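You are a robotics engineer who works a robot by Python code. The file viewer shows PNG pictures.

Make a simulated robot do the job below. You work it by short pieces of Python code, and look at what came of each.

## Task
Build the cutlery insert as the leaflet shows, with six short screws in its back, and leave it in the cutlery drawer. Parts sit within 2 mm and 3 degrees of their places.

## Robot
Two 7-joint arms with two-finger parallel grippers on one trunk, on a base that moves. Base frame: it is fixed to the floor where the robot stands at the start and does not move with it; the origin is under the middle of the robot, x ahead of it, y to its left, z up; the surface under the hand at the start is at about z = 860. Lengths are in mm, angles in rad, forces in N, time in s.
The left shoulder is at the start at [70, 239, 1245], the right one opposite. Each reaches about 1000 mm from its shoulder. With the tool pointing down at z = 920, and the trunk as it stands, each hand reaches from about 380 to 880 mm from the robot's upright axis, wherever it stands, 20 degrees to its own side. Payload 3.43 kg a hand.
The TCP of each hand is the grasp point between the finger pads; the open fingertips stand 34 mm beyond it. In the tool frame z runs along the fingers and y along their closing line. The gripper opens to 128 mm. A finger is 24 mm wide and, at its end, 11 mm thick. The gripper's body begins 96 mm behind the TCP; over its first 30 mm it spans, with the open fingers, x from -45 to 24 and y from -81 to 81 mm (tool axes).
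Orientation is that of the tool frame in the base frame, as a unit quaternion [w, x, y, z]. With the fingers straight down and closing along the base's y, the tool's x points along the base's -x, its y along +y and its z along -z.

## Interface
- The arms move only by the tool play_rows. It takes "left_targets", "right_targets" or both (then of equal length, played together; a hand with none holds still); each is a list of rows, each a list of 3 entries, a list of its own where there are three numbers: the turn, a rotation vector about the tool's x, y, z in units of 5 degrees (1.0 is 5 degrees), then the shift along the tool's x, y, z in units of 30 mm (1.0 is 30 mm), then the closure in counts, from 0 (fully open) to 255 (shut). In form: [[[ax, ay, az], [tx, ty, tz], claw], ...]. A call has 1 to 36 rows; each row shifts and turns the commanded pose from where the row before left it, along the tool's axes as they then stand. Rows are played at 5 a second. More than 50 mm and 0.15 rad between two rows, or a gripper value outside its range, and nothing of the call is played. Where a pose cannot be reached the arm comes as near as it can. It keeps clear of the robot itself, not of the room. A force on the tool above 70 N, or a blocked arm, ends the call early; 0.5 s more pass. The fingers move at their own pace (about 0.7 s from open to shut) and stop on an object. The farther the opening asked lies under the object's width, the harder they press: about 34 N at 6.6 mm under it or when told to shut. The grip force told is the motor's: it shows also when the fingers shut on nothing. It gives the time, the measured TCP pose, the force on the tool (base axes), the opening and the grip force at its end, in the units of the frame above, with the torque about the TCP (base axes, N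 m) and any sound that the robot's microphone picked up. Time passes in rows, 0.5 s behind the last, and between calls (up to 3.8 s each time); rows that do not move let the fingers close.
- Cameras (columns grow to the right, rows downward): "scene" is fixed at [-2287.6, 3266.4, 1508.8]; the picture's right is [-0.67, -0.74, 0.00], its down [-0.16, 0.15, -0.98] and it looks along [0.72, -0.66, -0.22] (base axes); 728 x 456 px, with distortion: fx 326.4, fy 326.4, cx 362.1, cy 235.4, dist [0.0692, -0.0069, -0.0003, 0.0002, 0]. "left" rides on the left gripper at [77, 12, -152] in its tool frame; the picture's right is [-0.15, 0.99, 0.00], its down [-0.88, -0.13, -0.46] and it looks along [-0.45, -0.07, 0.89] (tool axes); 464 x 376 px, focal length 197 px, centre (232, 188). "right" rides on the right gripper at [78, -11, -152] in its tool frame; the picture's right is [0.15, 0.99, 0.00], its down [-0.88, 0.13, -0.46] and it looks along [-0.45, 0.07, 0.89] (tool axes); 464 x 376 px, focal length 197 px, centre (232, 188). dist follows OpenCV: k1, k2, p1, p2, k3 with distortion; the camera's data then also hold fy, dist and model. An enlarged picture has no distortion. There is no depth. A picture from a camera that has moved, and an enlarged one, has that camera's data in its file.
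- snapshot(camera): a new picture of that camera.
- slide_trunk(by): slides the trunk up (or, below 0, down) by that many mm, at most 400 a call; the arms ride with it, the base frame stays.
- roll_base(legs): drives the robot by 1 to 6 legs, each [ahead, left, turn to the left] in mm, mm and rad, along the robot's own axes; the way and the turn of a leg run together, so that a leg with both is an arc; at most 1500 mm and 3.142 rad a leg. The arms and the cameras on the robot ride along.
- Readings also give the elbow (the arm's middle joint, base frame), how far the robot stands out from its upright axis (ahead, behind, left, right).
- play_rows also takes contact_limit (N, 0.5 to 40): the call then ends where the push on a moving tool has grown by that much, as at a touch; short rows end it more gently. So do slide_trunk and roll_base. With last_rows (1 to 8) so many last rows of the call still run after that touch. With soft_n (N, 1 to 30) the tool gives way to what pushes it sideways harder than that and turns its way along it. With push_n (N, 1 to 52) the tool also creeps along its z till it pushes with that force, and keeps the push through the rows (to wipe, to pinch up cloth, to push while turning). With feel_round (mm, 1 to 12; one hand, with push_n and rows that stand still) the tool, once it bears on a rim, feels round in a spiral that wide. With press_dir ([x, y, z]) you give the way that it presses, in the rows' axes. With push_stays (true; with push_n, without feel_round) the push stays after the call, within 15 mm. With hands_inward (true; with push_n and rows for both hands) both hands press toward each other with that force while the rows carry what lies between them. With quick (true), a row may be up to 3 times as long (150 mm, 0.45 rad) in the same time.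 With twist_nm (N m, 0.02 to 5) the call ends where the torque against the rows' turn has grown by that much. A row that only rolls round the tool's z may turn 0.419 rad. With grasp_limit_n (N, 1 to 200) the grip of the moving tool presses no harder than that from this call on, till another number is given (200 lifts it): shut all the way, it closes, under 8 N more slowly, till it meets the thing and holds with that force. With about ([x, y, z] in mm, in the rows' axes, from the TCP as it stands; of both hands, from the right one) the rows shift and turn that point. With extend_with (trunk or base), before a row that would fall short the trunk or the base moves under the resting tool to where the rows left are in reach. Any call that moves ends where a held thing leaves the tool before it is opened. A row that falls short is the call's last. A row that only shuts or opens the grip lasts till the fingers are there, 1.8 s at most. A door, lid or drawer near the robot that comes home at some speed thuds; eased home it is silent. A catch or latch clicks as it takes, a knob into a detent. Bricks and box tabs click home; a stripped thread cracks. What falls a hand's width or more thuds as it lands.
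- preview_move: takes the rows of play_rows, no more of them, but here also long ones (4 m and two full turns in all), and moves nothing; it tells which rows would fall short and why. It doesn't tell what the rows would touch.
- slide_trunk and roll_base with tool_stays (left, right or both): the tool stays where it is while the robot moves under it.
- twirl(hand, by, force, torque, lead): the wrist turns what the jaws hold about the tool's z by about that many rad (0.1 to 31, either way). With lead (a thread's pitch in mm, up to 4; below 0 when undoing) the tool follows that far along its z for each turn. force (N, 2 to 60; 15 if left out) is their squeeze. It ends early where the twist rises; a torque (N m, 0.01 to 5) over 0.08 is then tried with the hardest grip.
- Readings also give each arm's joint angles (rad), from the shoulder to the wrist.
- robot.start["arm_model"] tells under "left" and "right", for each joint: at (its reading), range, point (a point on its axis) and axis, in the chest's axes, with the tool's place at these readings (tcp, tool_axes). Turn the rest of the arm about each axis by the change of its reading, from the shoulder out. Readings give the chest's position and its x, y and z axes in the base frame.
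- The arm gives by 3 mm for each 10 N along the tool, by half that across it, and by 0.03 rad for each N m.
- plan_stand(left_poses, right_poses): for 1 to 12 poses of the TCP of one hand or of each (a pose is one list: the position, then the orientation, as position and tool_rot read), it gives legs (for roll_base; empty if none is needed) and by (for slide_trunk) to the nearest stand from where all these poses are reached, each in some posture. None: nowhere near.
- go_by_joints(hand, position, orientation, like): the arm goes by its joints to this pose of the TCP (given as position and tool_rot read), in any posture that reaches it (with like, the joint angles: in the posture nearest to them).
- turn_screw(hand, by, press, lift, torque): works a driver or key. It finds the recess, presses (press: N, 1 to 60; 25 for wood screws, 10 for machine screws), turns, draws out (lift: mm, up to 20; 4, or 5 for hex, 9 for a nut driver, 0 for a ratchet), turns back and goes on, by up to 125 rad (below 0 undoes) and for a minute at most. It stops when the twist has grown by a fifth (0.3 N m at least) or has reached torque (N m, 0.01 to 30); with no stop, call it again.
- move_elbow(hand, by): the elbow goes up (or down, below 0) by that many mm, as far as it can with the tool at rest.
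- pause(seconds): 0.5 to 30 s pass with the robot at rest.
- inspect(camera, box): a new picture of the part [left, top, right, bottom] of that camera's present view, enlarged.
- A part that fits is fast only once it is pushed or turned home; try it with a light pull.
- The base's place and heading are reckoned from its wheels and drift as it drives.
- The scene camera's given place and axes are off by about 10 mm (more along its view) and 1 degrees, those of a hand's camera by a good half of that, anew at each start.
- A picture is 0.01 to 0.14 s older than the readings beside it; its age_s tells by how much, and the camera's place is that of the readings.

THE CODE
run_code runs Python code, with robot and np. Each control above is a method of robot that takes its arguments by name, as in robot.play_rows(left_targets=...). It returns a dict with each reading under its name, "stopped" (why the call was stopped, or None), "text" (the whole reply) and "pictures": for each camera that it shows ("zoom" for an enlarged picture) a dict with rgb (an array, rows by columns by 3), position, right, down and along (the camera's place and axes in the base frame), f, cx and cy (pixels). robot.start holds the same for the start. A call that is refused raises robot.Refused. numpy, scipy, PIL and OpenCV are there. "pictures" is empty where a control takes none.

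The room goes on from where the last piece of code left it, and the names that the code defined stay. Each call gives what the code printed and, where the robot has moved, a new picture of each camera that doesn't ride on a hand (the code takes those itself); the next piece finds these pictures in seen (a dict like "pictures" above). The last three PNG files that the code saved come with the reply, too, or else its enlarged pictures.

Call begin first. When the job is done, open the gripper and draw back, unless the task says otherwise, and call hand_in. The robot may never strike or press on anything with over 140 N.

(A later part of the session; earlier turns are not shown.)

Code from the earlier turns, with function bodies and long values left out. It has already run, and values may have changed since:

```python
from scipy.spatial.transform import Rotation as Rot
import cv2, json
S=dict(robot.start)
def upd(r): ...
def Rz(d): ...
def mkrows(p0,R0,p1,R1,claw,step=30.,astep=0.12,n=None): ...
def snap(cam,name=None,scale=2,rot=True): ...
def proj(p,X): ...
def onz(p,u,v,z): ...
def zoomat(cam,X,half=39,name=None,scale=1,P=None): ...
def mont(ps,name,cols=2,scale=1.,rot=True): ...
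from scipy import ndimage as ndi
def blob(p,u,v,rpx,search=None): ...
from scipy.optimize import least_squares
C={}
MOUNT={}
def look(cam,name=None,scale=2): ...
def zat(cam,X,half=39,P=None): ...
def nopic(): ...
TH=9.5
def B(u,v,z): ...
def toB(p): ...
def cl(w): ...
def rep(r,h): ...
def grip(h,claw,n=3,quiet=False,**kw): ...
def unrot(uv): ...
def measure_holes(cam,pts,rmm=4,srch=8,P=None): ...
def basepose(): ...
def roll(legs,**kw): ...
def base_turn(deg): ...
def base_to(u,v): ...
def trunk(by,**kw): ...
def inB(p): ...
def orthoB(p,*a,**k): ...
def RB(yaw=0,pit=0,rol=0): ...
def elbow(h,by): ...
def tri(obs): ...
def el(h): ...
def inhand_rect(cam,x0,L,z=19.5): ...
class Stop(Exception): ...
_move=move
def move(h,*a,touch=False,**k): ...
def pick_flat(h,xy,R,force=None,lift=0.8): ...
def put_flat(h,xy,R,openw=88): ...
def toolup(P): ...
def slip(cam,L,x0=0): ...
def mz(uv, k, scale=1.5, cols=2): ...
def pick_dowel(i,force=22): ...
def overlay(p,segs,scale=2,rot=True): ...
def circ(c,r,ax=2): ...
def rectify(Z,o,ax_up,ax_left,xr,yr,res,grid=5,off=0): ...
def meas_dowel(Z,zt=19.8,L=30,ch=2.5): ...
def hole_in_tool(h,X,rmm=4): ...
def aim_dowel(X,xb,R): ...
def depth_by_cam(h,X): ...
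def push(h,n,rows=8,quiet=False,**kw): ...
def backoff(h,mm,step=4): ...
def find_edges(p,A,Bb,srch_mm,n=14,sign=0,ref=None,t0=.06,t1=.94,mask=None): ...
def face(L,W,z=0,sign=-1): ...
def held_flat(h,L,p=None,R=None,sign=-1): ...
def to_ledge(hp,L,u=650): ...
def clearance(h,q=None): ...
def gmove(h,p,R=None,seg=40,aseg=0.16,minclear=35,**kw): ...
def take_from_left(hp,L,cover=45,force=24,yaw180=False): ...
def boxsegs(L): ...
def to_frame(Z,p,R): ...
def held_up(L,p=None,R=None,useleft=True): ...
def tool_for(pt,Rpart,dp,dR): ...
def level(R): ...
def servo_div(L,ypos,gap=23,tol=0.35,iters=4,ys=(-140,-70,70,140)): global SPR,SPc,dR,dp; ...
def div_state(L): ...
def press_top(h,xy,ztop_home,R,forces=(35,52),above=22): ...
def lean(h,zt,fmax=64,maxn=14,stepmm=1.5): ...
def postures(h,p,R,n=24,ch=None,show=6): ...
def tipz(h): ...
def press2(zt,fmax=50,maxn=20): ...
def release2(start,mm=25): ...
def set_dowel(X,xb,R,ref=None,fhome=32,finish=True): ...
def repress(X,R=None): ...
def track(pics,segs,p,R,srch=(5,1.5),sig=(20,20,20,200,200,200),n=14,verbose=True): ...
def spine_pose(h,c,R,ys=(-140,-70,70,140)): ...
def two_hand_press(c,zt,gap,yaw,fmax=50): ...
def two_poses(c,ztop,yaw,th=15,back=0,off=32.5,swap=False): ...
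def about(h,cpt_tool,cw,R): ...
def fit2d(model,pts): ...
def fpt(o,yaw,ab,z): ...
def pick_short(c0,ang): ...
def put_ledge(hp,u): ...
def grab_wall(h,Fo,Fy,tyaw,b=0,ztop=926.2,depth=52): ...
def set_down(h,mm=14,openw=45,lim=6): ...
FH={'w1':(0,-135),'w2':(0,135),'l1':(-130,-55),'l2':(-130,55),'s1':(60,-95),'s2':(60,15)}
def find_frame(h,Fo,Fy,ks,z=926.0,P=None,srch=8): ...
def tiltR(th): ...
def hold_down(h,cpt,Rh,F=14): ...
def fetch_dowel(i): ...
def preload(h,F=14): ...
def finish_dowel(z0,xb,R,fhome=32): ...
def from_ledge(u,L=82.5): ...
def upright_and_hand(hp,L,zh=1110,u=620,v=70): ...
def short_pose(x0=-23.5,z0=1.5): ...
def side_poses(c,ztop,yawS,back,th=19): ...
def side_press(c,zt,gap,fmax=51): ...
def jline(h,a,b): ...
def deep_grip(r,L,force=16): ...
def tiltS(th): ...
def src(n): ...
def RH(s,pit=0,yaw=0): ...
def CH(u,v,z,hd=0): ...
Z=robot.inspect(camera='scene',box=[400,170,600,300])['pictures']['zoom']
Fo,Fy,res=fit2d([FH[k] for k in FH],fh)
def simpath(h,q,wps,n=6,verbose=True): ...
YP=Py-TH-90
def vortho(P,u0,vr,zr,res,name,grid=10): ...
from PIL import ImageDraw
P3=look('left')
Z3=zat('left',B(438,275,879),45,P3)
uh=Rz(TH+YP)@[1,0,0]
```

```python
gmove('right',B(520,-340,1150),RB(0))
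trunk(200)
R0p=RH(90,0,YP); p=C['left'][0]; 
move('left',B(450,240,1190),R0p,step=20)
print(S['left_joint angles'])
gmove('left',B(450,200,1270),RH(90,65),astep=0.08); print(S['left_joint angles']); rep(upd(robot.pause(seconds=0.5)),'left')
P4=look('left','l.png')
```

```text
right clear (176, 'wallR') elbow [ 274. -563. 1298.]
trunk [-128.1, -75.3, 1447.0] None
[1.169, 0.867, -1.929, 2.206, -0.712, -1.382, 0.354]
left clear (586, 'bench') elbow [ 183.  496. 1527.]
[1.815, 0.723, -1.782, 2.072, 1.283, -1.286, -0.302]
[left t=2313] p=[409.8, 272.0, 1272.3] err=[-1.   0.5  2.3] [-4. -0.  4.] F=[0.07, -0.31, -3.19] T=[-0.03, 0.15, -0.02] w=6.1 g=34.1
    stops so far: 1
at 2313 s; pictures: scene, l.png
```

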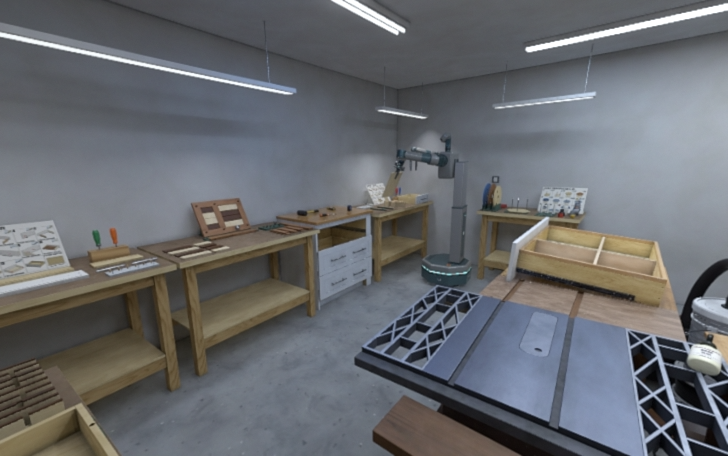

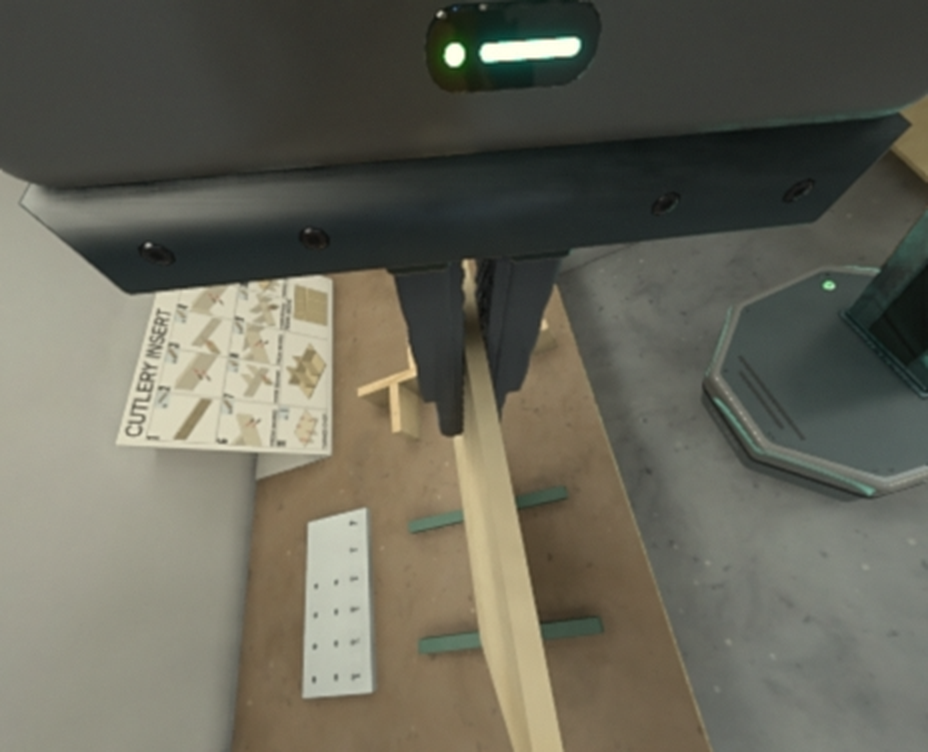

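```python
move('left',B(450,200,1270),RH(0,65),astep=0.08); print(S['left_joint angles'],S['left_width'])
move('left',B(450,170,1270),RH(-90,65),astep=0.08); print(S['left_joint angles'],S['left_width'])
move('left',B(470,-20,1270),RH(-90,65),step=20); print(S['left_joint angles'],toB(S['left_elbow']).round(0))
rep(upd(robot.pause(seconds=0.5)),'left')
P4=look('left','l.png')
q=S['left_joint angles']; z=1447
simpath('left',q,[(B(470,-20,1270),RH(-90,65),z),(B(494,-65,1170),RH(-90,0),z),(B(494,-65,1170),RH(-90,0),z)])
pr=mkrows(*C['left'],B(494,-65,1170),RH(-90,0),255,20,0.08); print(robot.preview_move(left_targets=pr)['text'])
```

```text
[1.714, 0.737, -1.641, 2.07, 1.269, -1.384, 1.227] 6.1
[1.569, 0.668, -1.459, 2.072, 1.206, -1.527, 2.817] 6.1
[1.566, 0.215, -1.459, 1.847, 1.157, -1.628, 3.016] [ 303.  311. 1453.]
[left t=2326] p=[466.9, 57.5, 1274.2] err=[ 0.  -0.3  4.2] [ 2.  2. -4.] F=[0.0, -0.43, -3.16] T=[0.0, 0.18, -0.02] w=6.1 g=34.1
    stops so far: 1
[ 494.  -65. 1170.] [ 0.73  0.14 -1.41  1.83 -0.78 -1.39  2.95] margin (np.float64(0.05), 7) err 0.0 elbow [ 174.  260. 1131.]
[ 494.  -65. 1170.] [ 0.72  0.14 -1.4   1.83 -0.79 -1.38  2.94] margin (np.float64(0.05), 7) err 0.0 elbow [ 172.  260. 1129.]
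every row is in reach
at 2326 s; pictures: scene, l.png
```

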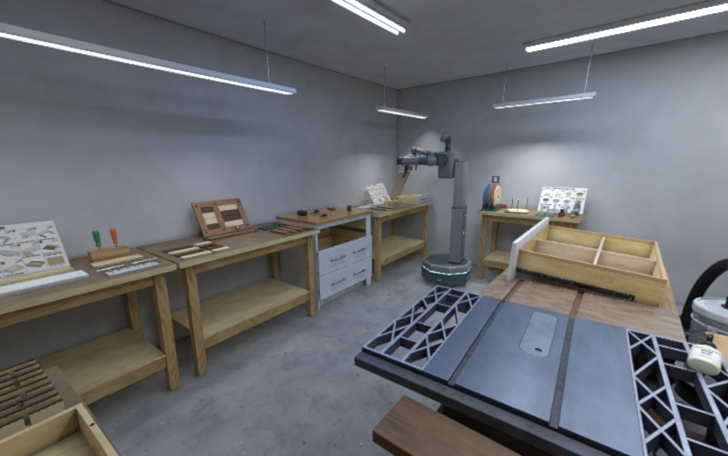

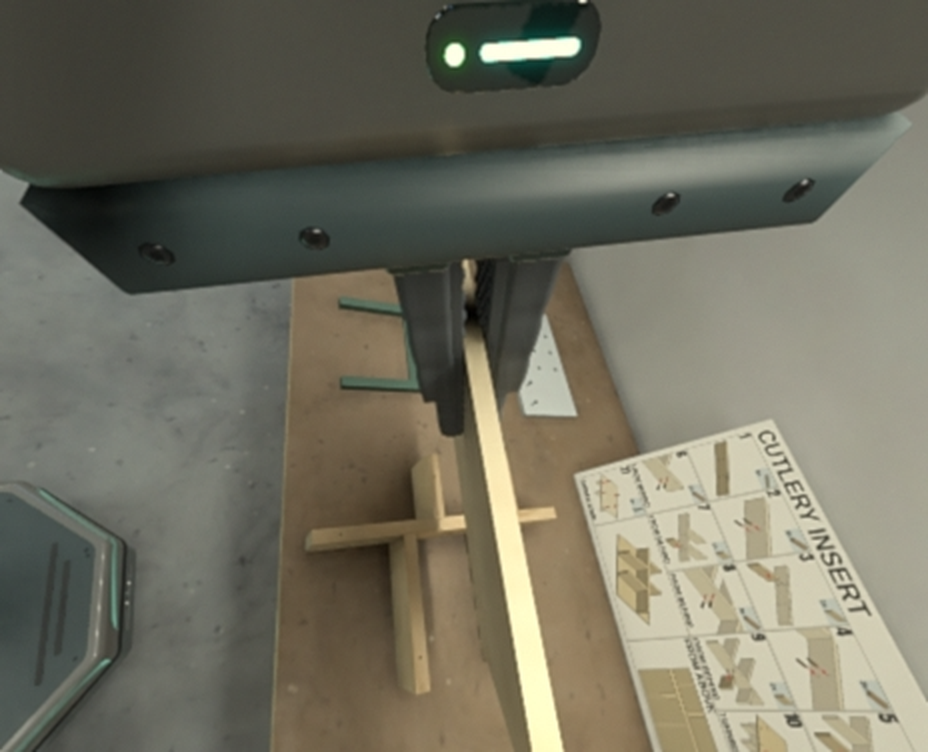

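```python
gmove('left',B(480,-45,1210),RH(-82,33),astep=0.08); print(S['left_joint angles'])
gmove('left',B(494,-65,1160),RH(-90,0),astep=0.08); print(S['left_joint angles'])
rep(upd(robot.pause(seconds=0.5)),'left')
trunk(-150)
print(toB(C['left'][0]),toB(C['right'][0]))
P4=look('left');Pr=look('right');mont([P4,Pr],'m.png',2,1.5)
```

```text
left clear (392, 'bench') elbow [ 283.  293. 1304.]
[1.218, 0.176, -1.51, 2.04, 0.251, -1.745, 2.939]
left clear (277, 'bench') elbow [ 155.  257. 1118.]
[0.66, 0.136, -1.354, 1.824, -0.826, -1.335, 2.916]
[left t=2336] p=[495.8, 18.6, 1163.1] err=[-2.2  1.2  3.1] [-5.  3. -3.] F=[0.08, -0.35, -3.09] T=[-0.08, 0.42, 0.02] w=6.1 g=34.0
    stops so far: 1
trunk [-126.3, -77.6, 1301.8] None
[ 490.67258211  -63.96152883 1013.1       ] [ 518.88110116 -342.53778312 1199.5       ]
at 2338 s; pictures: scene, m.png
```

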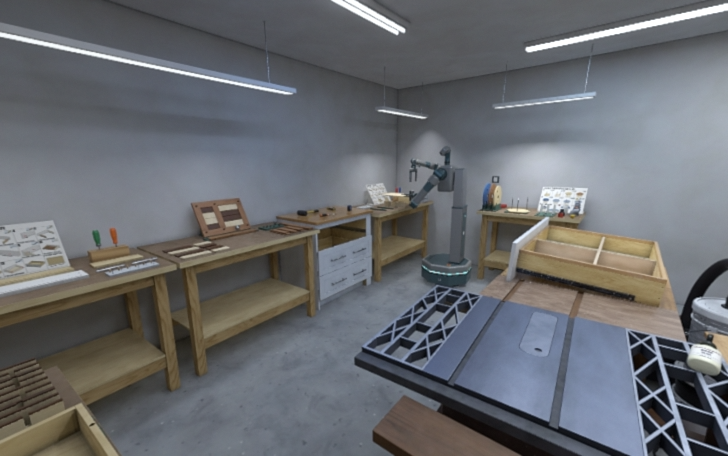

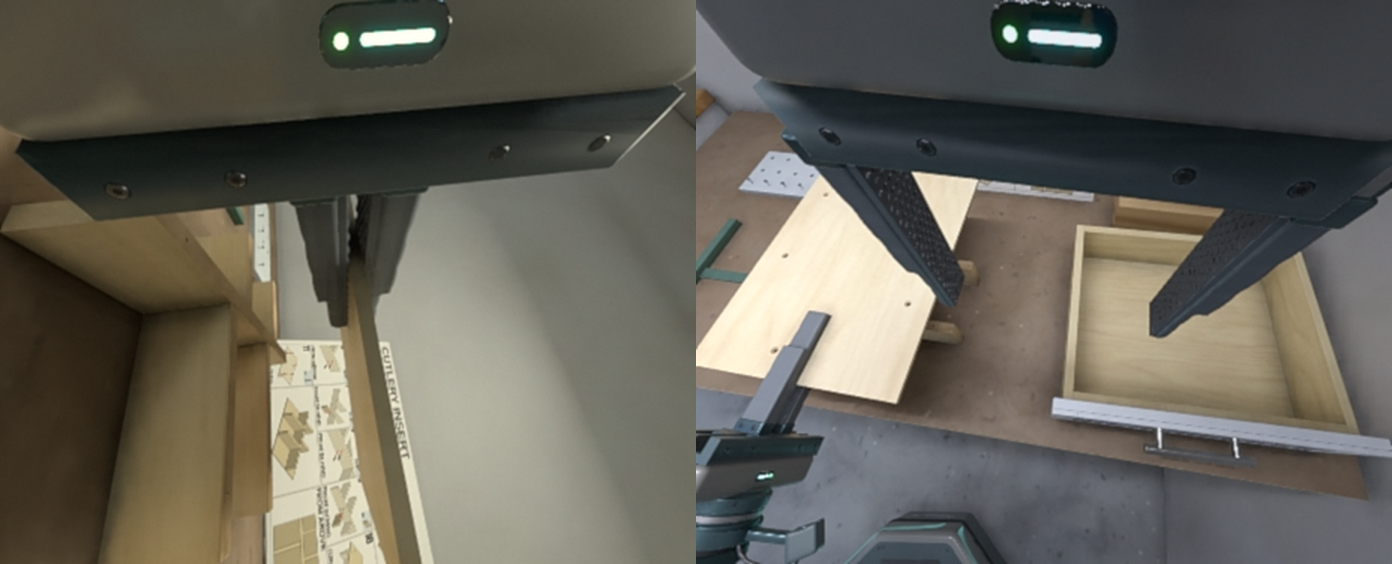

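```python
trunk(-55)
YF=Fy-TH-90
move('left',B(494,-65,946),RH(-90,0,YF),step=4,contact_limit=4,hold=2); print(S['left_joint angles'],toB(S['left_elbow']).round(0))
gmove('right',B(625,-75,1125),RB(0)); move('right',hold=3)
Pr=look('right','r.png');P4=look('left','l.png')
orthoB(Pr,949,[420,800],[-220,90],0.4,'o.png',50)
```

```text
trunk [-128.6, -78.6, 1245.1] None
[0.555, 0.101, -1.246, 1.778, -0.904, -1.229, 2.864] [124. 237. 886.]
right clear (261, 'drawer') elbow [ 382. -311. 1303.]
at 2351 s; pictures: scene, r.png, l.png, o.png
```

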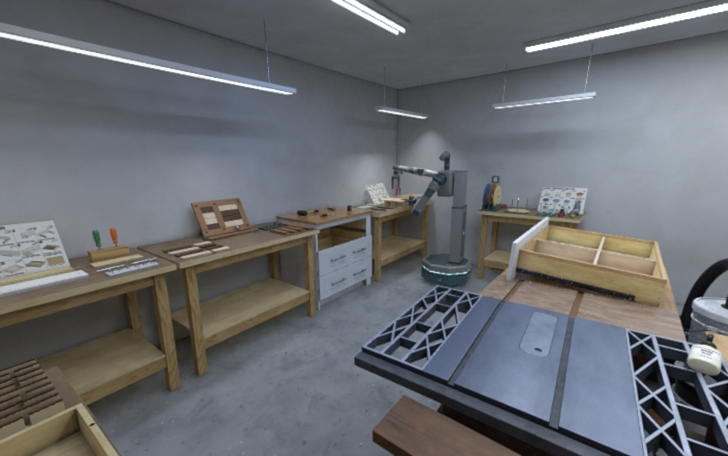

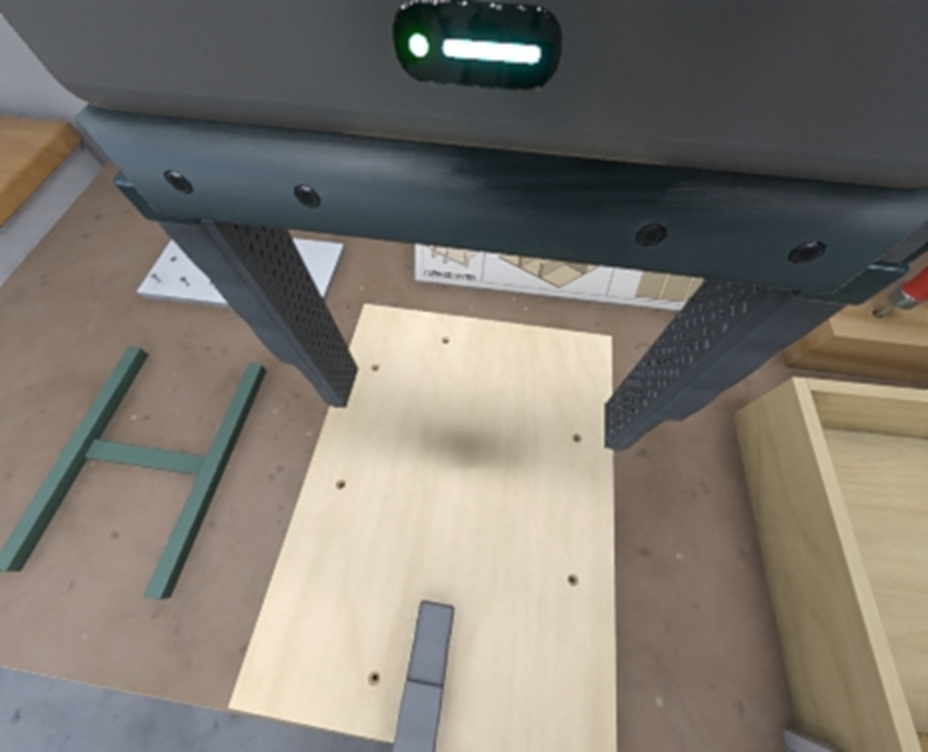

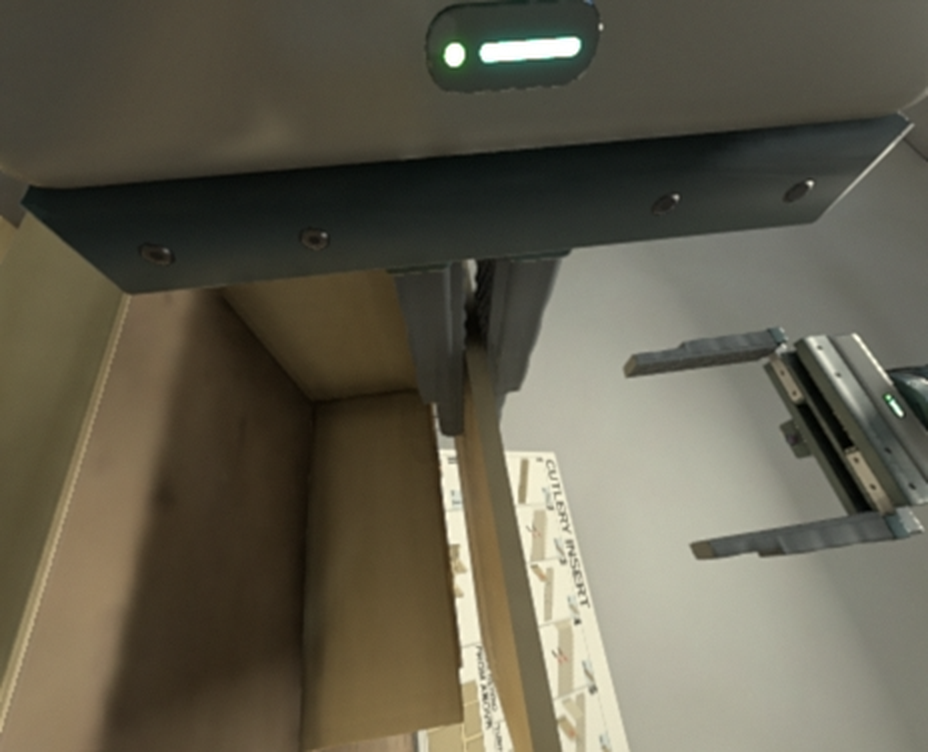

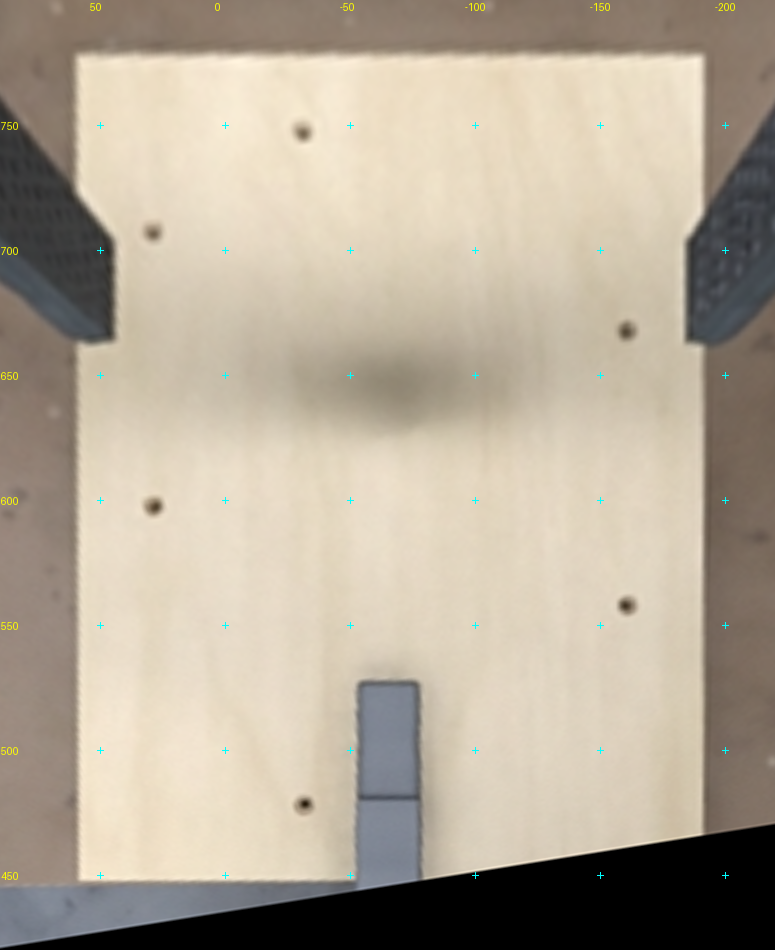

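```python
def still_cam(h,n=4):
    Ps=[]
    for i in range(n):
        upd(robot.pause(seconds=0.5)); Ps.append(look(h))
    P=dict(Ps[-1]); P['position']=np.mean([p['position'] for p in Ps],0)
    Rm=Rot.from_matrix([np.array([p['right'],p['down'],p['along']]).T for p in Ps]).mean().as_matrix(); P['right'],P['down'],P['along']=Rm.T
    print('cam',toB(P['position']).round(2),'spread',np.std([p['position'] for p in Ps],0).round(2)); return P
def asfix(p,P):
    q=dict(p)
    for k in('position','right','down','along'): q[k]=P[k]
    return q
def zfix(P,X,half=39): return asfix(zoomat(P['cam'],X,half,P=P),P)
def holes_fixed(P,pts,rmm,srch):
    out=[]
    for X in pts:
        Z=zfix(P,X); (u,v),zc=proj(Z,X); b=blob(Z,u,v,rmm*Z['f']/zc,srch*Z['f']/zc)
        out.append(None if b is None else onz(Z,b[0],b[1],X[2]))
    return out
move('left',B(430,-65,958),step=8); move('left',B(430,-12,958),step=8,hold=2)
PC=still_cam('right')
ks=['w1','l1','l2']; hs=holes_fixed(PC,[fpt(Fo,Fy,FH[k],926) for k in ks],1.4,5)
print([None if p is None else toB(p).round(2).tolist() for p in hs])
Fo2,Fy2,res=fit2d([FH[k] for k in ks],hs); print(toB([*Fo2,0]).round(2),Fy2-TH,res.round(2)); print(S['chest position'],S['right_joint angles'])
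_=look('right','r.png')
```

```text
cam [ 547.43  -81.14 1275.55] spread [0. 0. 0.]
[[745.59, -29.6, 926.0], [665.9, -159.98, 926.0], [555.93, -160.43, 926.0]]
[610.49 -30.17   0.  ] 90.20752649223027 [[ 0.08 -0.1 ]
 [-0.01  0.06]
 [-0.06  0.04]]
[-126.8, -76.0, 1245.0] [1.702, 0.281, -1.48, 1.012, -1.536, 1.745, -2.258]
at 2357 s; pictures: scene, r.png
```

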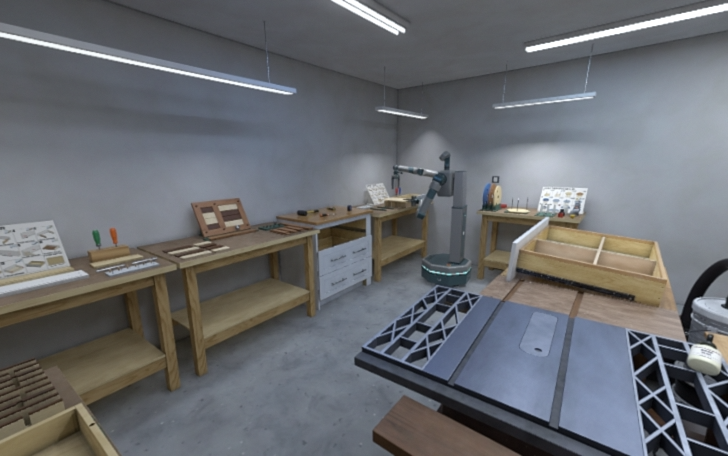

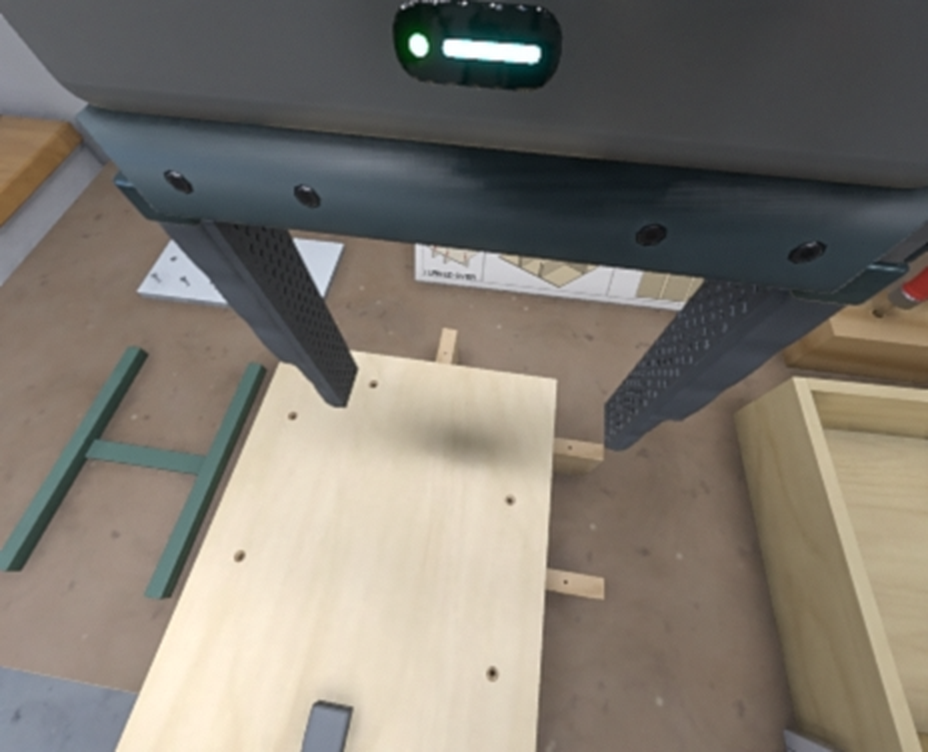

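```python
Fo,Fy=Fo2,Fy2; YF=Fy-TH-90
REFX=B(722,197,876); REF0=zfix(PC,REFX)
def camshift():
    Z=zfix(PC,REFX); a=cv2.cvtColor(REF0['rgb'],cv2.COLOR_RGB2GRAY).astype('f4'); b=cv2.cvtColor(Z['rgb'],cv2.COLOR_RGB2GRAY).astype('f4')
    w=np.eye(2,3,dtype='f4'); cv2.findTransformECC(a,b,w,cv2.MOTION_TRANSLATION,(3,50,1e-5),None,5); return (w[:,2]*500/Z['f']).round(2)
def panel_pose(P,p,R,srch=(5,1.5),sig=(20,20,20,50,50,200)):
    pts=[(125,-165),(-125,-165),(125,150),(-125,130),(125,20),(-125,20),(0,-165),(60,165)]
    Zs_=[zfix(P,p+R@[a,b,0],45) for a,b in pts]
    p,R=track(Zs_,face(250,330),p,R,srch=srch,sig=sig,n=40)
    tp=fpt(Fo,Fy,(-35,0),932); rv=np.degrees(Rot.from_matrix(R@Rz(Fy).T).as_rotvec())
    print('panel off (u,v,z)',toB(p-tp).round(2),'tilt about u,v / yaw',toB(rv).round(2),'camshift',camshift()); return p,R
move('left',B(430,-63.5,958),step=8); move('left',B(492,-63.5,950),step=8); move('left',B(492,-63.5,938),RH(-90,0,YF+0.3),step=2,contact_limit=2.5,hold=3,quiet=False)
pp,pR=panel_pose(PC,fpt(Fo,Fy,(-35,0),940),Rz(Fy))
```

```text
[left t=2363] p=[495.2, 18.9, 935.0] err=[-0.5  0.3 -3. ] [ 3. -1. -3.] F=[-0.13, 0.29, -2.85] T=[-0.06, 0.37, 0.0] w=6.1 g=33.7
    stops so far: 1
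 track shift [ 0.35  0.64 -0.75] turn deg [-0.06 -0.11 -0.14] inl [33, 31, 28, 62] of 159 mad 0.01
panel off (u,v,z) [-0.64  0.35  7.25] tilt about u,v / yaw [ 0.11 -0.06 -0.14] camshift [-0.16 -0.37]
at 2363 s; pictures: scene, 2894_zoom.png, 2895_zoom.png, 2896_zoom.png
```

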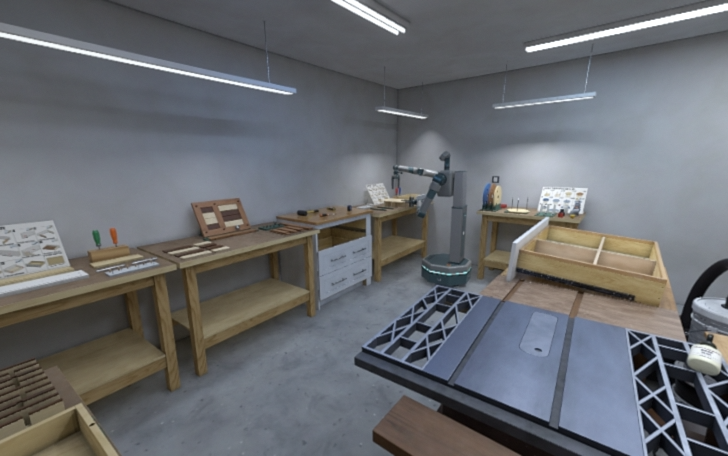

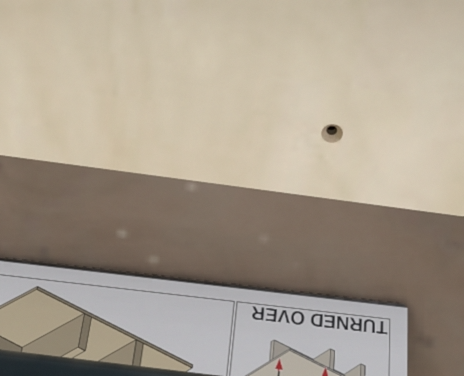

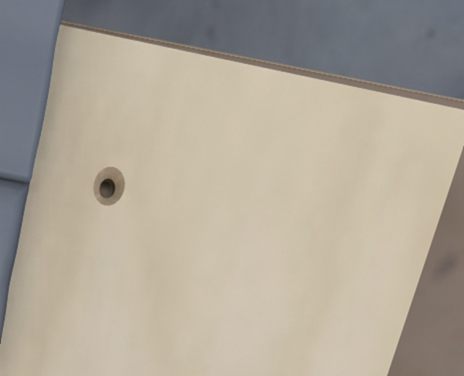

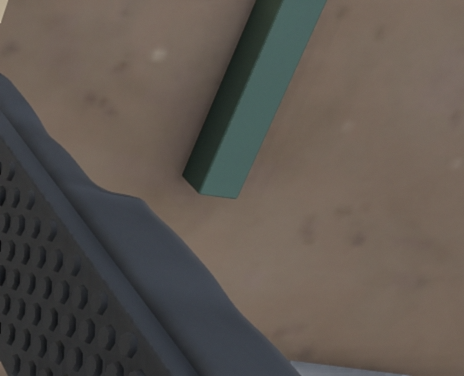

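```python
def camshift():
    Z=zfix(PC,REFX); f=lambda p: np.ascontiguousarray(cv2.cvtColor(p['rgb'],cv2.COLOR_RGB2GRAY).astype('f4')[20:230,170:350])
    w=np.eye(2,3,dtype='f4'); cv2.findTransformECC(f(REF0),f(Z),w,cv2.MOTION_TRANSLATION,(3,50,1e-5),None,5)
    return toB(onz(Z,230+w[0,2],180+w[1,2],876)-onz(Z,230,180,876)).round(2)
print(camshift())
def correct(h,p,R,dz,gain=1.0):
    tp=fpt(Fo,Fy,(-35,0),p[2]); dyaw=Rot.from_matrix(Rz(Fy)@R.T).as_rotvec()[2]*gain
    c,Rc=C[h]; Q=Rot.from_rotvec([0,0,dyaw]).as_matrix()
    return _move(h,p+(tp-p)*gain+Q@(c-p)+[0,0,dz],Q@Rc,step=1.5,contact_limit=2.5,hold=3,quiet=False)
correct('left',pp,pR,-5)
pp,pR=panel_pose(PC,pp-[0,0,5],pR,srch=(3,1.5)); nopic()
```

```text
[-2.01 -0.14  0.  ]
[left t=2365] p=[498.4, 17.6, 930.8] err=[ 1.9 -0.5 -2.2] [ 0. -4.  3.] F=[0.06, -0.06, -3.05] T=[-0.06, 0.35, 0.01] w=6.1 g=34.2
    stops so far: 1
 track shift [ 0.55 -2.15  0.19] turn deg [0.03 0.05 0.5 ] inl [33, 34, 28, 62] of 162 mad 0.01
panel off (u,v,z) [1.51 0.9  2.44] tilt about u,v / yaw [ 0.06 -0.03  0.36] camshift [-2.07 -0.05  0.  ]
at 2365 s; pictures: scene, n.png
```

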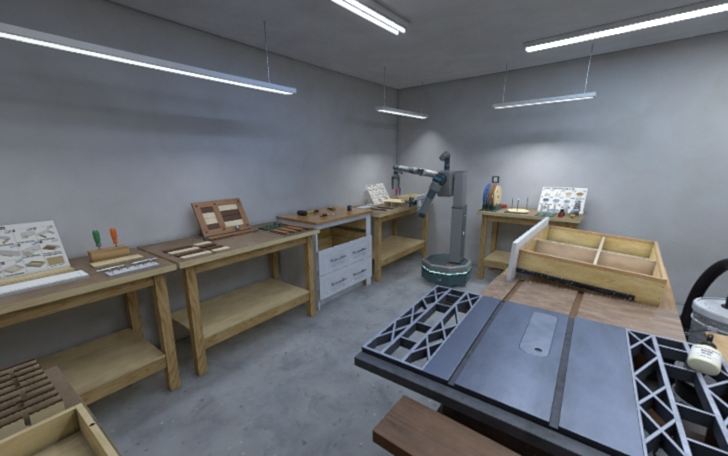

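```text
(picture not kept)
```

```python
PATCH=[((722,197,876),14),((720,345,876),14),((500,197,876),14),((752,-357,955),16),((600,-357,955),12),((600,270,866),22),((905,-60,880),16),((905,-250,880),16),((815,370,872),12)]
def register(Pref,patches=PATCH,n=3,verbose=False):
    cam=Pref['cam']; ims=[snap(cam)['rgb'].astype('f4') for i in range(n)]
    g=lambda a: cv2.cvtColor(a.astype('f4'),cv2.COLOR_RGB2GRAY); A=g(Pref['rgb']); Bm=g(np.mean(ims,0)); obs=[]
    for X,r in patches:
        X=B(*X); (u,v),_=proj(Pref,X); u0,v0=int(u),int(v)
        if not(r<u0<464-r and r<v0<376-r): continue
        t=np.ascontiguousarray(A[v0-r:v0+r,u0-r:u0+r]); w=np.array([[1,0,u0-r],[0,1,v0-r]],'f4')
        try: cc,w=cv2.findTransformECC(t,Bm,w,cv2.MOTION_TRANSLATION,(3,80,1e-6),None,3)
        except cv2.error: continue
        d=w[:,2]-[u0-r,v0-r]; gy,gx=np.gradient(ndi.gaussian_filter(t,1)); H=np.array([[(gx*gx).sum(),(gx*gy).sum()],[(gx*gy).sum(),(gy*gy).sum()]])
        ev,V=np.linalg.eigh(H); Wt=V@np.diag(np.sqrt(ev/ev.max()))@V.T
        if verbose: print(toB(X).round(0),'cc %.3f'%cc,d.round(2),(ev[0]/ev[1]).round(2))
        if cc>0.95: obs.append((X,np.array([u,v])+d,Wt))
    R0=np.array([Pref['right'],Pref['down'],Pref['along']]).T
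    def mk(x):
        q=dict(Pref); q['position']=Pref['position']+x[:3]; q['right'],q['down'],q['along']=(Rot.from_rotvec(x[3:]/1000).as_matrix()@R0).T; return q
    f=lambda x: np.r_[np.concatenate([Wt@(proj(mk(x),X)[0]-uv) for X,uv,Wt in obs])/0.04,x[:3]/2,x[3:]/4]
    s=least_squares(f,np.zeros(6),loss='soft_l1'); print('camera moved',toB(s.x[:3]).round(2),toB(s.x[3:]).round(1),'rms px %.3f'%(np.sqrt(np.mean(f(s.x)[:-6]**2))*0.04),len(obs)); return mk(s.x)
PN=register(PC,verbose=True)
def camshift(P):
    Z=zfix(PC,REFX); f=lambda p: np.ascontiguousarray(cv2.cvtColor(p['rgb'],cv2.COLOR_RGB2GRAY).astype('f4')[20:230,170:350])
    w=np.eye(2,3,dtype='f4'); cv2.findTransformECC(f(REF0),f(Z),w,cv2.MOTION_TRANSLATION,(3,50,1e-5),None,5)
    return toB(onz(asfix(Z,P),230+w[0,2],180+w[1,2],876)-onz(REF0,230,180,876)).round(2)
def panel_pose(P,p,R,srch=(5,1.5),sig=(20,20,20,50,50,200)):
    pts=[(125,-165),(-125,-165),(125,150),(-125,130),(125,20),(-125,20),(0,-165),(60,165)]
    Zs_=[zfix(P,p+R@[a,b,0],45) for a,b in pts]
    p,R=track(Zs_,face(250,330),p,R,srch=srch,sig=sig,n=40)
    tp=fpt(Fo,Fy,(-35,0),932); rv=np.degrees(Rot.from_matrix(R@Rz(Fy).T).as_rotvec())
    print('panel off (u,v,z)',toB(p-tp).round(2),'tilt about u,v / yaw',toB(rv).round(2),'ref residual',camshift(P)); return p,R
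pp,pR=panel_pose(PN,pp,pR); nopic()
```

```text
[722. 197. 876.] cc 0.633 [-0.3  -0.48] 0.11
[720. 345. 876.] cc 0.999 [ 0.09 -0.02] 0.18
[500. 197. 876.] cc 0.965 [ 0.23 -0.  ] 0.11
[ 752. -357.  955.] cc 1.000 [ 0.15 -0.01] 0.4
[ 600. -357.  955.] cc 1.000 [ 0.12 -0.15] 0.0
[600. 270. 866.] cc 0.999 [ 0.1  -0.08] 0.51
[905. -60. 880.] cc 1.000 [0.07 0.02] 0.05
[ 905. -250.  880.] cc 1.000 [0.12 0.01] 0.06
[815. 370. 872.] cc 0.999 [ 0.08 -0.08] 0.46
camera moved [ 0.21 -0.77 -0.08] [0.8 0.1 0.2] rms px 0.024 8
 track shift [-0.48 -0.17 -0.08] turn deg [ 0.   -0.03  0.01] inl [33, 32, 28, 62] of 160 mad 0.01
panel off (u,v,z) [1.68 0.42 2.36] tilt about u,v / yaw [ 0.09 -0.03  0.36] ref residual [-1.87 -0.37  0.  ]
at 2365 s; pictures: n.png
```

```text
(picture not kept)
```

```python
PATCH=[p for p in PATCH if p[0][1]!=197]
camshift=lambda P:''
for it in range(4):
    correct('left',pp,pR,-0.8 if it==0 else 0,0.7)
    PN=register(PC); pp,pR=panel_pose(PN,pp,pR,srch=(3,1.5))
    off=(pp-fpt(Fo,Fy,(-35,0),932)); yw=np.degrees(Rot.from_matrix(pR@Rz(Fy).T).as_rotvec()[2])
    if np.hypot(*off[:2])<0.35 and abs(yw)<0.1: break
nopic()
```

```text
[left t=2366] p=[496.0, 16.2, 930.3] err=[ 0.7 -1.9 -1.9] [ 0. -4.  8.] F=[0.04, -0.16, -3.07] T=[-0.05, 0.41, -0.03] w=6.1 g=34.0
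    stops so far: 1
camera moved [ 0.22 -0.85 -0.13] [ 0.9 -0.   0.2] rms px 0.017 8
 track shift [-0.32  1.59 -0.42] turn deg [-0.01 -0.   -0.  ] inl [33, 32, 28, 62] of 160 mad 0.01
panel off (u,v,z) [0.09 0.09 1.93] tilt about u,v / yaw [ 0.1  -0.04  0.36] ref residual 
[left t=2367] p=[496.5, 18.2, 929.6] err=[ 1.4 -0.3 -2.6] [5. 3. 1.] F=[0.02, 0.07, -3.12] T=[-0.07, 0.31, 0.0] w=6.1 g=33.8
    stops so far: 1
camera moved [ 0.15 -0.8  -0.1 ] [ 0.8 -0.   0.2] rms px 0.021 8
 track shift [ 0.11  0.09 -0.57] turn deg [ 0.22 -0.28 -0.53] inl [35, 31, 28, 61] of 159 mad 0.01
panel off (u,v,z) [0.01 0.2  1.37] tilt about u,v / yaw [ 0.38  0.19 -0.16] ref residual 
[left t=2368] p=[496.4, 18.5, 931.2] err=[ 1.2  0.3 -1. ] [7. 4. 1.] F=[-0.05, 0.02, -3.32] T=[-0.06, 0.35, -0.01] w=6.1 g=34.2
    stops so far: 1
camera moved [ 0.24 -0.84 -0.12] [0.9 0.1 0.3] rms px 0.029 8
 track shift [-0.18 -0.45  0.87] turn deg [ 0.11 -0.06  0.02] inl [34, 32, 28, 62] of 162 mad 0.01
panel off (u,v,z) [0.46 0.01 2.23] tilt about u,v / yaw [ 0.44  0.3  -0.14] ref residual 
[left t=2369] p=[496.3, 18.1, 930.9] err=[ 1.4  0.2 -1.3] [ 7.  4. -1.] F=[-0.17, 0.1, -3.16] T=[-0.03, 0.34, -0.02] w=6.1 g=33.7
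    stops so far: 1
camera moved [ 0.28 -0.87 -0.1 ] [0.9 0.1 0.3] rms px 0.024 8
 track shift [-0.35  0.14 -0.35] turn deg [-0.01 -0.    0.  ] inl [33, 31, 28, 62] of 160 mad 0.02
panel off (u,v,z) [ 0.32 -0.34  1.89] tilt about u,v / yaw [ 0.45  0.28 -0.14] ref residual
at 2369 s; pictures: scene, n.png
```

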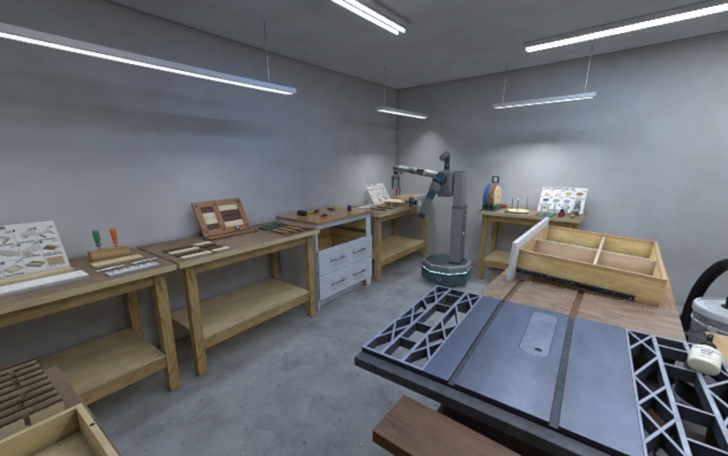

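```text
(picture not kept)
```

```python
move('left',d=[0,0,-1.2],step=0.4,hold=3,quiet=False)
PN=register(PC); pp,pR=panel_pose(PN,pp,pR,srch=(3,1.5))
move('left',d=[0,0,-1.0],step=0.4,hold=3,quiet=False)
PN=register(PC); pp,pR=panel_pose(PN,pp,pR,srch=(3,1.5)); nopic()
```

```text
[left t=2370] p=[495.6, 17.7, 929.7] err=[ 0.7 -0.2 -1.3] [ 7.  4. -1.] F=[0.02, -0.35, -3.35] T=[-0.05, 0.34, 0.03] w=6.1 g=34.2
    stops so far: 1
camera moved [ 0.25 -0.78 -0.1 ] [0.8 0.1 0.3] rms px 0.029 8
 track shift [-0.45  0.21 -0.34] turn deg [-0.   -0.01  0.  ] inl [33, 31, 28, 62] of 160 mad 0.02
panel off (u,v,z) [ 0.11 -0.78  1.54] tilt about u,v / yaw [ 0.46  0.28 -0.14] ref residual 
[left t=2371] p=[496.9, 17.0, 929.4] err=[ 2.  -0.9 -0.6] [4. 0. 0.] F=[-0.16, 0.05, -2.44] T=[-0.16, 0.2, 0.08] w=6.1 g=34.2
    stops so far: 1
camera moved [ 0.2  -0.77 -0.1 ] [0.9 0.1 0.3] rms px 0.022 8
 track shift [-0.04 -0.25 -0.7 ] turn deg [-0.25  0.2   0.11] inl [33, 32, 28, 62] of 162 mad 0.01
panel off (u,v,z) [ 0.36 -0.82  0.84] tilt about u,v / yaw [ 0.25  0.03 -0.03] ref residual
at 2371 s; pictures: scene, n.png
```

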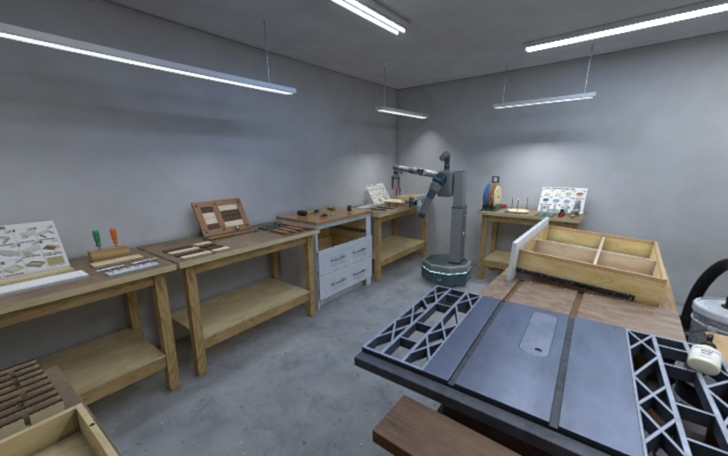

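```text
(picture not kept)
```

```python
for it in range(4):
    off=(pp-fpt(Fo,Fy,(-35,0),932)); off[2]=0
    if np.linalg.norm(off)<0.3: break
    move('left',d=-off*0.7,step=0.3,hold=3,quiet=False)
    PN=register(PC); pp,pR=panel_pose(PN,pp,pR,srch=(3,1.5))
nopic()
```

```text
[left t=2373] p=[497.6, 16.5, 929.2] err=[ 3.  -1.9 -0.8] [ 2.  2. -4.] F=[0.08, -0.4, -2.03] T=[-0.15, 0.21, -0.05] w=6.1 g=34.3
    stops so far: 1
camera moved [ 0.05 -0.8  -0.1 ] [ 0.8 -0.2  0.1] rms px 0.021 8
 track shift [ 0.58  0.1  -0.03] turn deg [-0.03  0.03 -0.18] inl [33, 31, 28, 62] of 160 mad 0.01
panel off (u,v,z) [ 0.26 -0.24  0.82] tilt about u,v / yaw [ 0.23  0.01 -0.21] ref residual 
[left t=2374] p=[495.3, 18.8, 928.4] err=[ 0.9  0.2 -1.6] [-0.  2. -2.] F=[0.7, -0.41, -0.98] T=[-0.28, 0.13, 0.13] w=6.1 g=34.0
    stops so far: 1
camera moved [ 0.17 -0.92 -0.06] [1.1 0.1 0.3] rms px 0.029 8
 track shift [ 0.57  0.57 -0.38] turn deg [0.01 0.13 0.13] inl [35, 31, 28, 62] of 160 mad 0.02
panel off (u,v,z) [-0.31  0.33  0.45] tilt about u,v / yaw [ 0.1   0.02 -0.08] ref residual 
[left t=2375] p=[495.2, 18.8, 928.4] err=[ 0.6  0.4 -1.6] [ 1.  1. -1.] F=[0.99, -0.01, 0.32] T=[-0.23, 0.28, 0.12] w=6.1 g=33.9
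    stops so far: 1
camera moved [-0.13 -0.6  -0.05] [ 0.6 -0.3  0.2] rms px 0.024 8
 track shift [0.05 0.18 0.07] turn deg [-0.03  0.02 -0.01] inl [35, 31, 28, 62] of 160 mad 0.01
panel off (u,v,z) [-0.5   0.38  0.52] tilt about u,v / yaw [ 0.09 -0.01 -0.09] ref residual 
[left t=2376] p=[495.4, 18.9, 928.4] err=[ 0.4  0.7 -1.6] [-0.  2. -2.] F=[-0.97, -0.98, 1.71] T=[-0.22, -0.03, -0.04] w=6.1 g=34.4
    stops so far: 1
camera moved [-0.2  -0.65  0.06] [ 0.6 -0.2  0.1] rms px 0.040 8
 track shift [ 0.07 -0.22 -0.03] turn deg [ 0.02 -0.01 -0.02] inl [35, 32, 28, 62] of 161 mad 0.01
panel off (u,v,z) [-0.28  0.45  0.48] tilt about u,v / yaw [ 0.09  0.01 -0.11] ref residual
at 2376 s; pictures: scene, n.png
```

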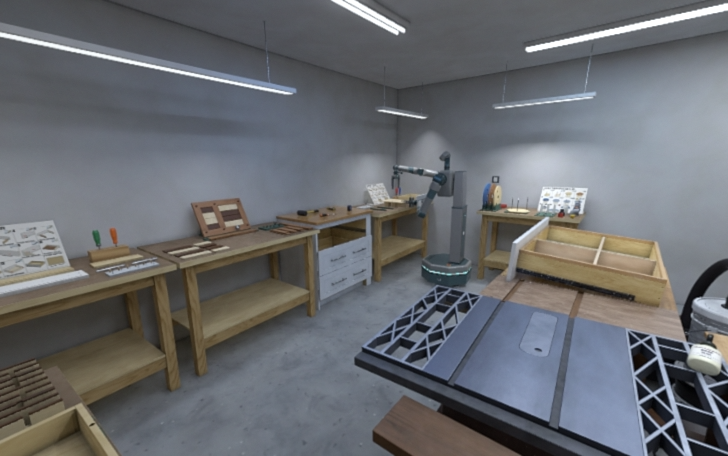

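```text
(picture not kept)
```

```python
grip('left',cl(16),n=4)
PN=register(PC); pp,pR=panel_pose(PN,pp,pR,srch=(3,1.5))
def peek(h,k,R,hgt=60,half=20,z=932):
    X=fpt(Fo,Fy,FH[k],z); t=MOUNT[h][0]; p=X-R@[t[0],t[1],0]+[0,0,hgt]
    gmove(h,p+[0,0,max(0,min(40,C[h][0][2]-p[2]))],R); move(h,p,R,step=10,hold=3)
    P=look(h); Z=zat(h,X,39,P); print(k,'cam off',toB(P['position']-X).round(1))
    b=toB(X); return orthoB(Z,z,[b[0]-8,b[0]+8],[b[1]-8,b[1]+8],0.04,None,100),Z
ims=[]
for k in ['l2','s2']:
    im,Z=peek('right',k,RB(0),75); ims.append(im)
mont(ims,'m.png',2,1.0)
```

```text
[left t=2377] p=[495.5, 19.0, 928.1] err=[ 0.5  0.8 -1.9] [-0.  2. -2.] F=[-0.17, -0.01, 0.46] T=[0.01, 0.0, 0.01] w=16.0 g=0.0
    stops so far: 1
camera moved [ 0.11 -0.74  0.08] [0.8 0.1 0.2] rms px 0.031 8
 track shift [ 0.02 -0.15 -0.02] turn deg [ 0.01 -0.01  0.01] inl [35, 33, 28, 62] of 161 mad 0.01
panel off (u,v,z) [-0.13  0.47  0.46] tilt about u,v / yaw [ 0.1   0.03 -0.1 ] ref residual 
right clear (217, 'drawer') elbow [ 379. -373. 1259.]
l2 cam off [  2.4   0.7 227.8]
Traceback (most recent call last):
  File "code145", line 10, in <module>
    im,Z=peek('right',k,RB(0),75); ims.append(im)
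         ~~~~^^^^^^^^^^^^^^^^^^^^
  File "code145", line 5, in peek
    gmove(h,p+[0,0,max(0,min(40,C[h][0][2]-p[2]))],R); move(h,p,R,step=10,hold=3)
    ~~~~~^^^^^^^^^^^^^^^^^^^^^^^^^^^^^^^^^^^^^^^^^^^^
  File "code61", line 18, in gmove
    check(**{h+'_targets':pr})
    ~~~~~^^^^^^^^^^^^^^^^^^^^^
  File "code17", line 31, in check
    if 'every row is in reach' not in r['text']: raise Short(r['text'])
                                                 ^^^^^^^^^^^^^^^^^^^^^^
Short: right hand would fall short: row 7 (row 7: the arm is stretched; short by 27.0 mm and 0.0 rad; no clear posture reaches the last pose from here; it does with the base 100.0 mm ahead and 0.0 to the left; it does with the tool turned by [0.419, -0.297, 0.0] rad about the base axes; with extend_with the robot looks for a place from which the rows are in reach)
at 2382 s; pictures: scene, 3055_zoom.png, 3056_zoom.png, 3064_zoom.png
```

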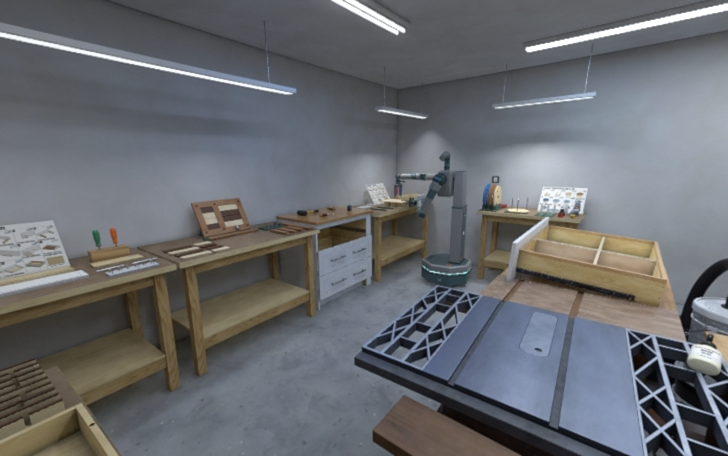

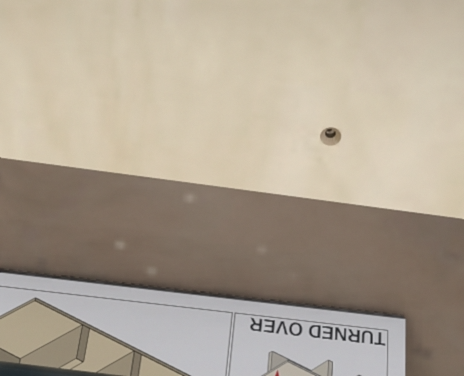

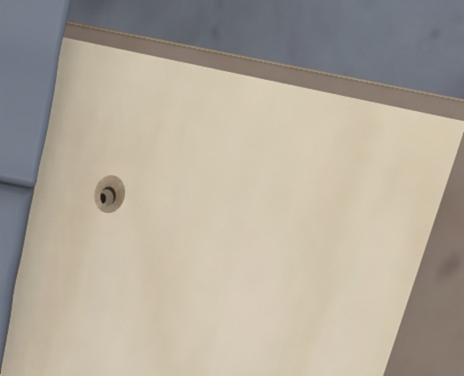

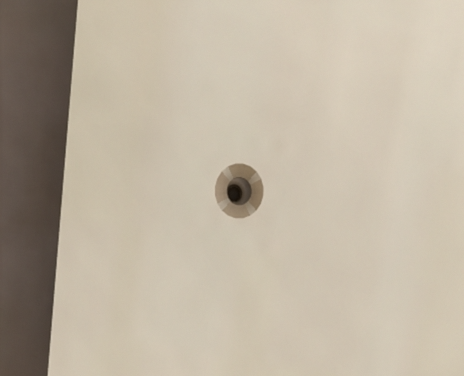

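```python
def pilot_off(Z,X):
    b=toB(X); res=0.04; out={}
    A=np.array(orthoB(Z,932.2,[b[0]-8,b[0]+8],[b[1]-8,b[1]+8],res,None,1000)).astype(float); g=A.mean(2)
    # countersink rim
    m=ndi.gaussian_filter(g,3)<np.median(g[20:50,50:350])*0.93; lab,n=ndi.label(m); m=ndi.binary_fill_holes(lab==lab[200,200]); cy,cx=ndi.center_of_mass(m); r=np.sqrt(m.sum()/np.pi)*res
    Bi=orthoB(Z,926.2,[b[0]-8,b[0]+8],[b[1]-8,b[1]+8],res,None,1000); g2=ndi.gaussian_filter(np.array(Bi).astype(float).mean(2),2)
    im=Bi.point(lambda x:int(255*(x/255)**0.6)); D=ImageDraw.Draw(im)
    for rr,col in((1.4,'red'),(2.25,'cyan')): D.ellipse([cx-rr/res,cy-rr/res,cx+rr/res,cy+rr/res],outline=col)
    print('rim r %.2f'%r,'rim centre',np.round([b[0]+8-(cy+.5)*res,b[1]+8-(cx+.5)*res],2)); return im
ims=[pilot_off(Z,fpt(Fo,Fy,FH['l2'],932))]
im,Z=peek('right','w2',RB(0),110); ims.append(pilot_off(Z,fpt(Fo,Fy,FH['w2'],932)))
im,Z=peek('right','s2',RB(-90),75) if False else (None,None)
mont(ims,'m.png',2,1.3)
```

```text
rim r 4.28 rim centre [ 556.24 -159.03]
right clear (212, 'drawer') elbow [ 387. -315. 1254.]
w2 cam off [  2.8   0.4 260.5]
rim r 4.33 rim centre [475.25 -30.72]
at 2387 s; pictures: scene, m.png
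```

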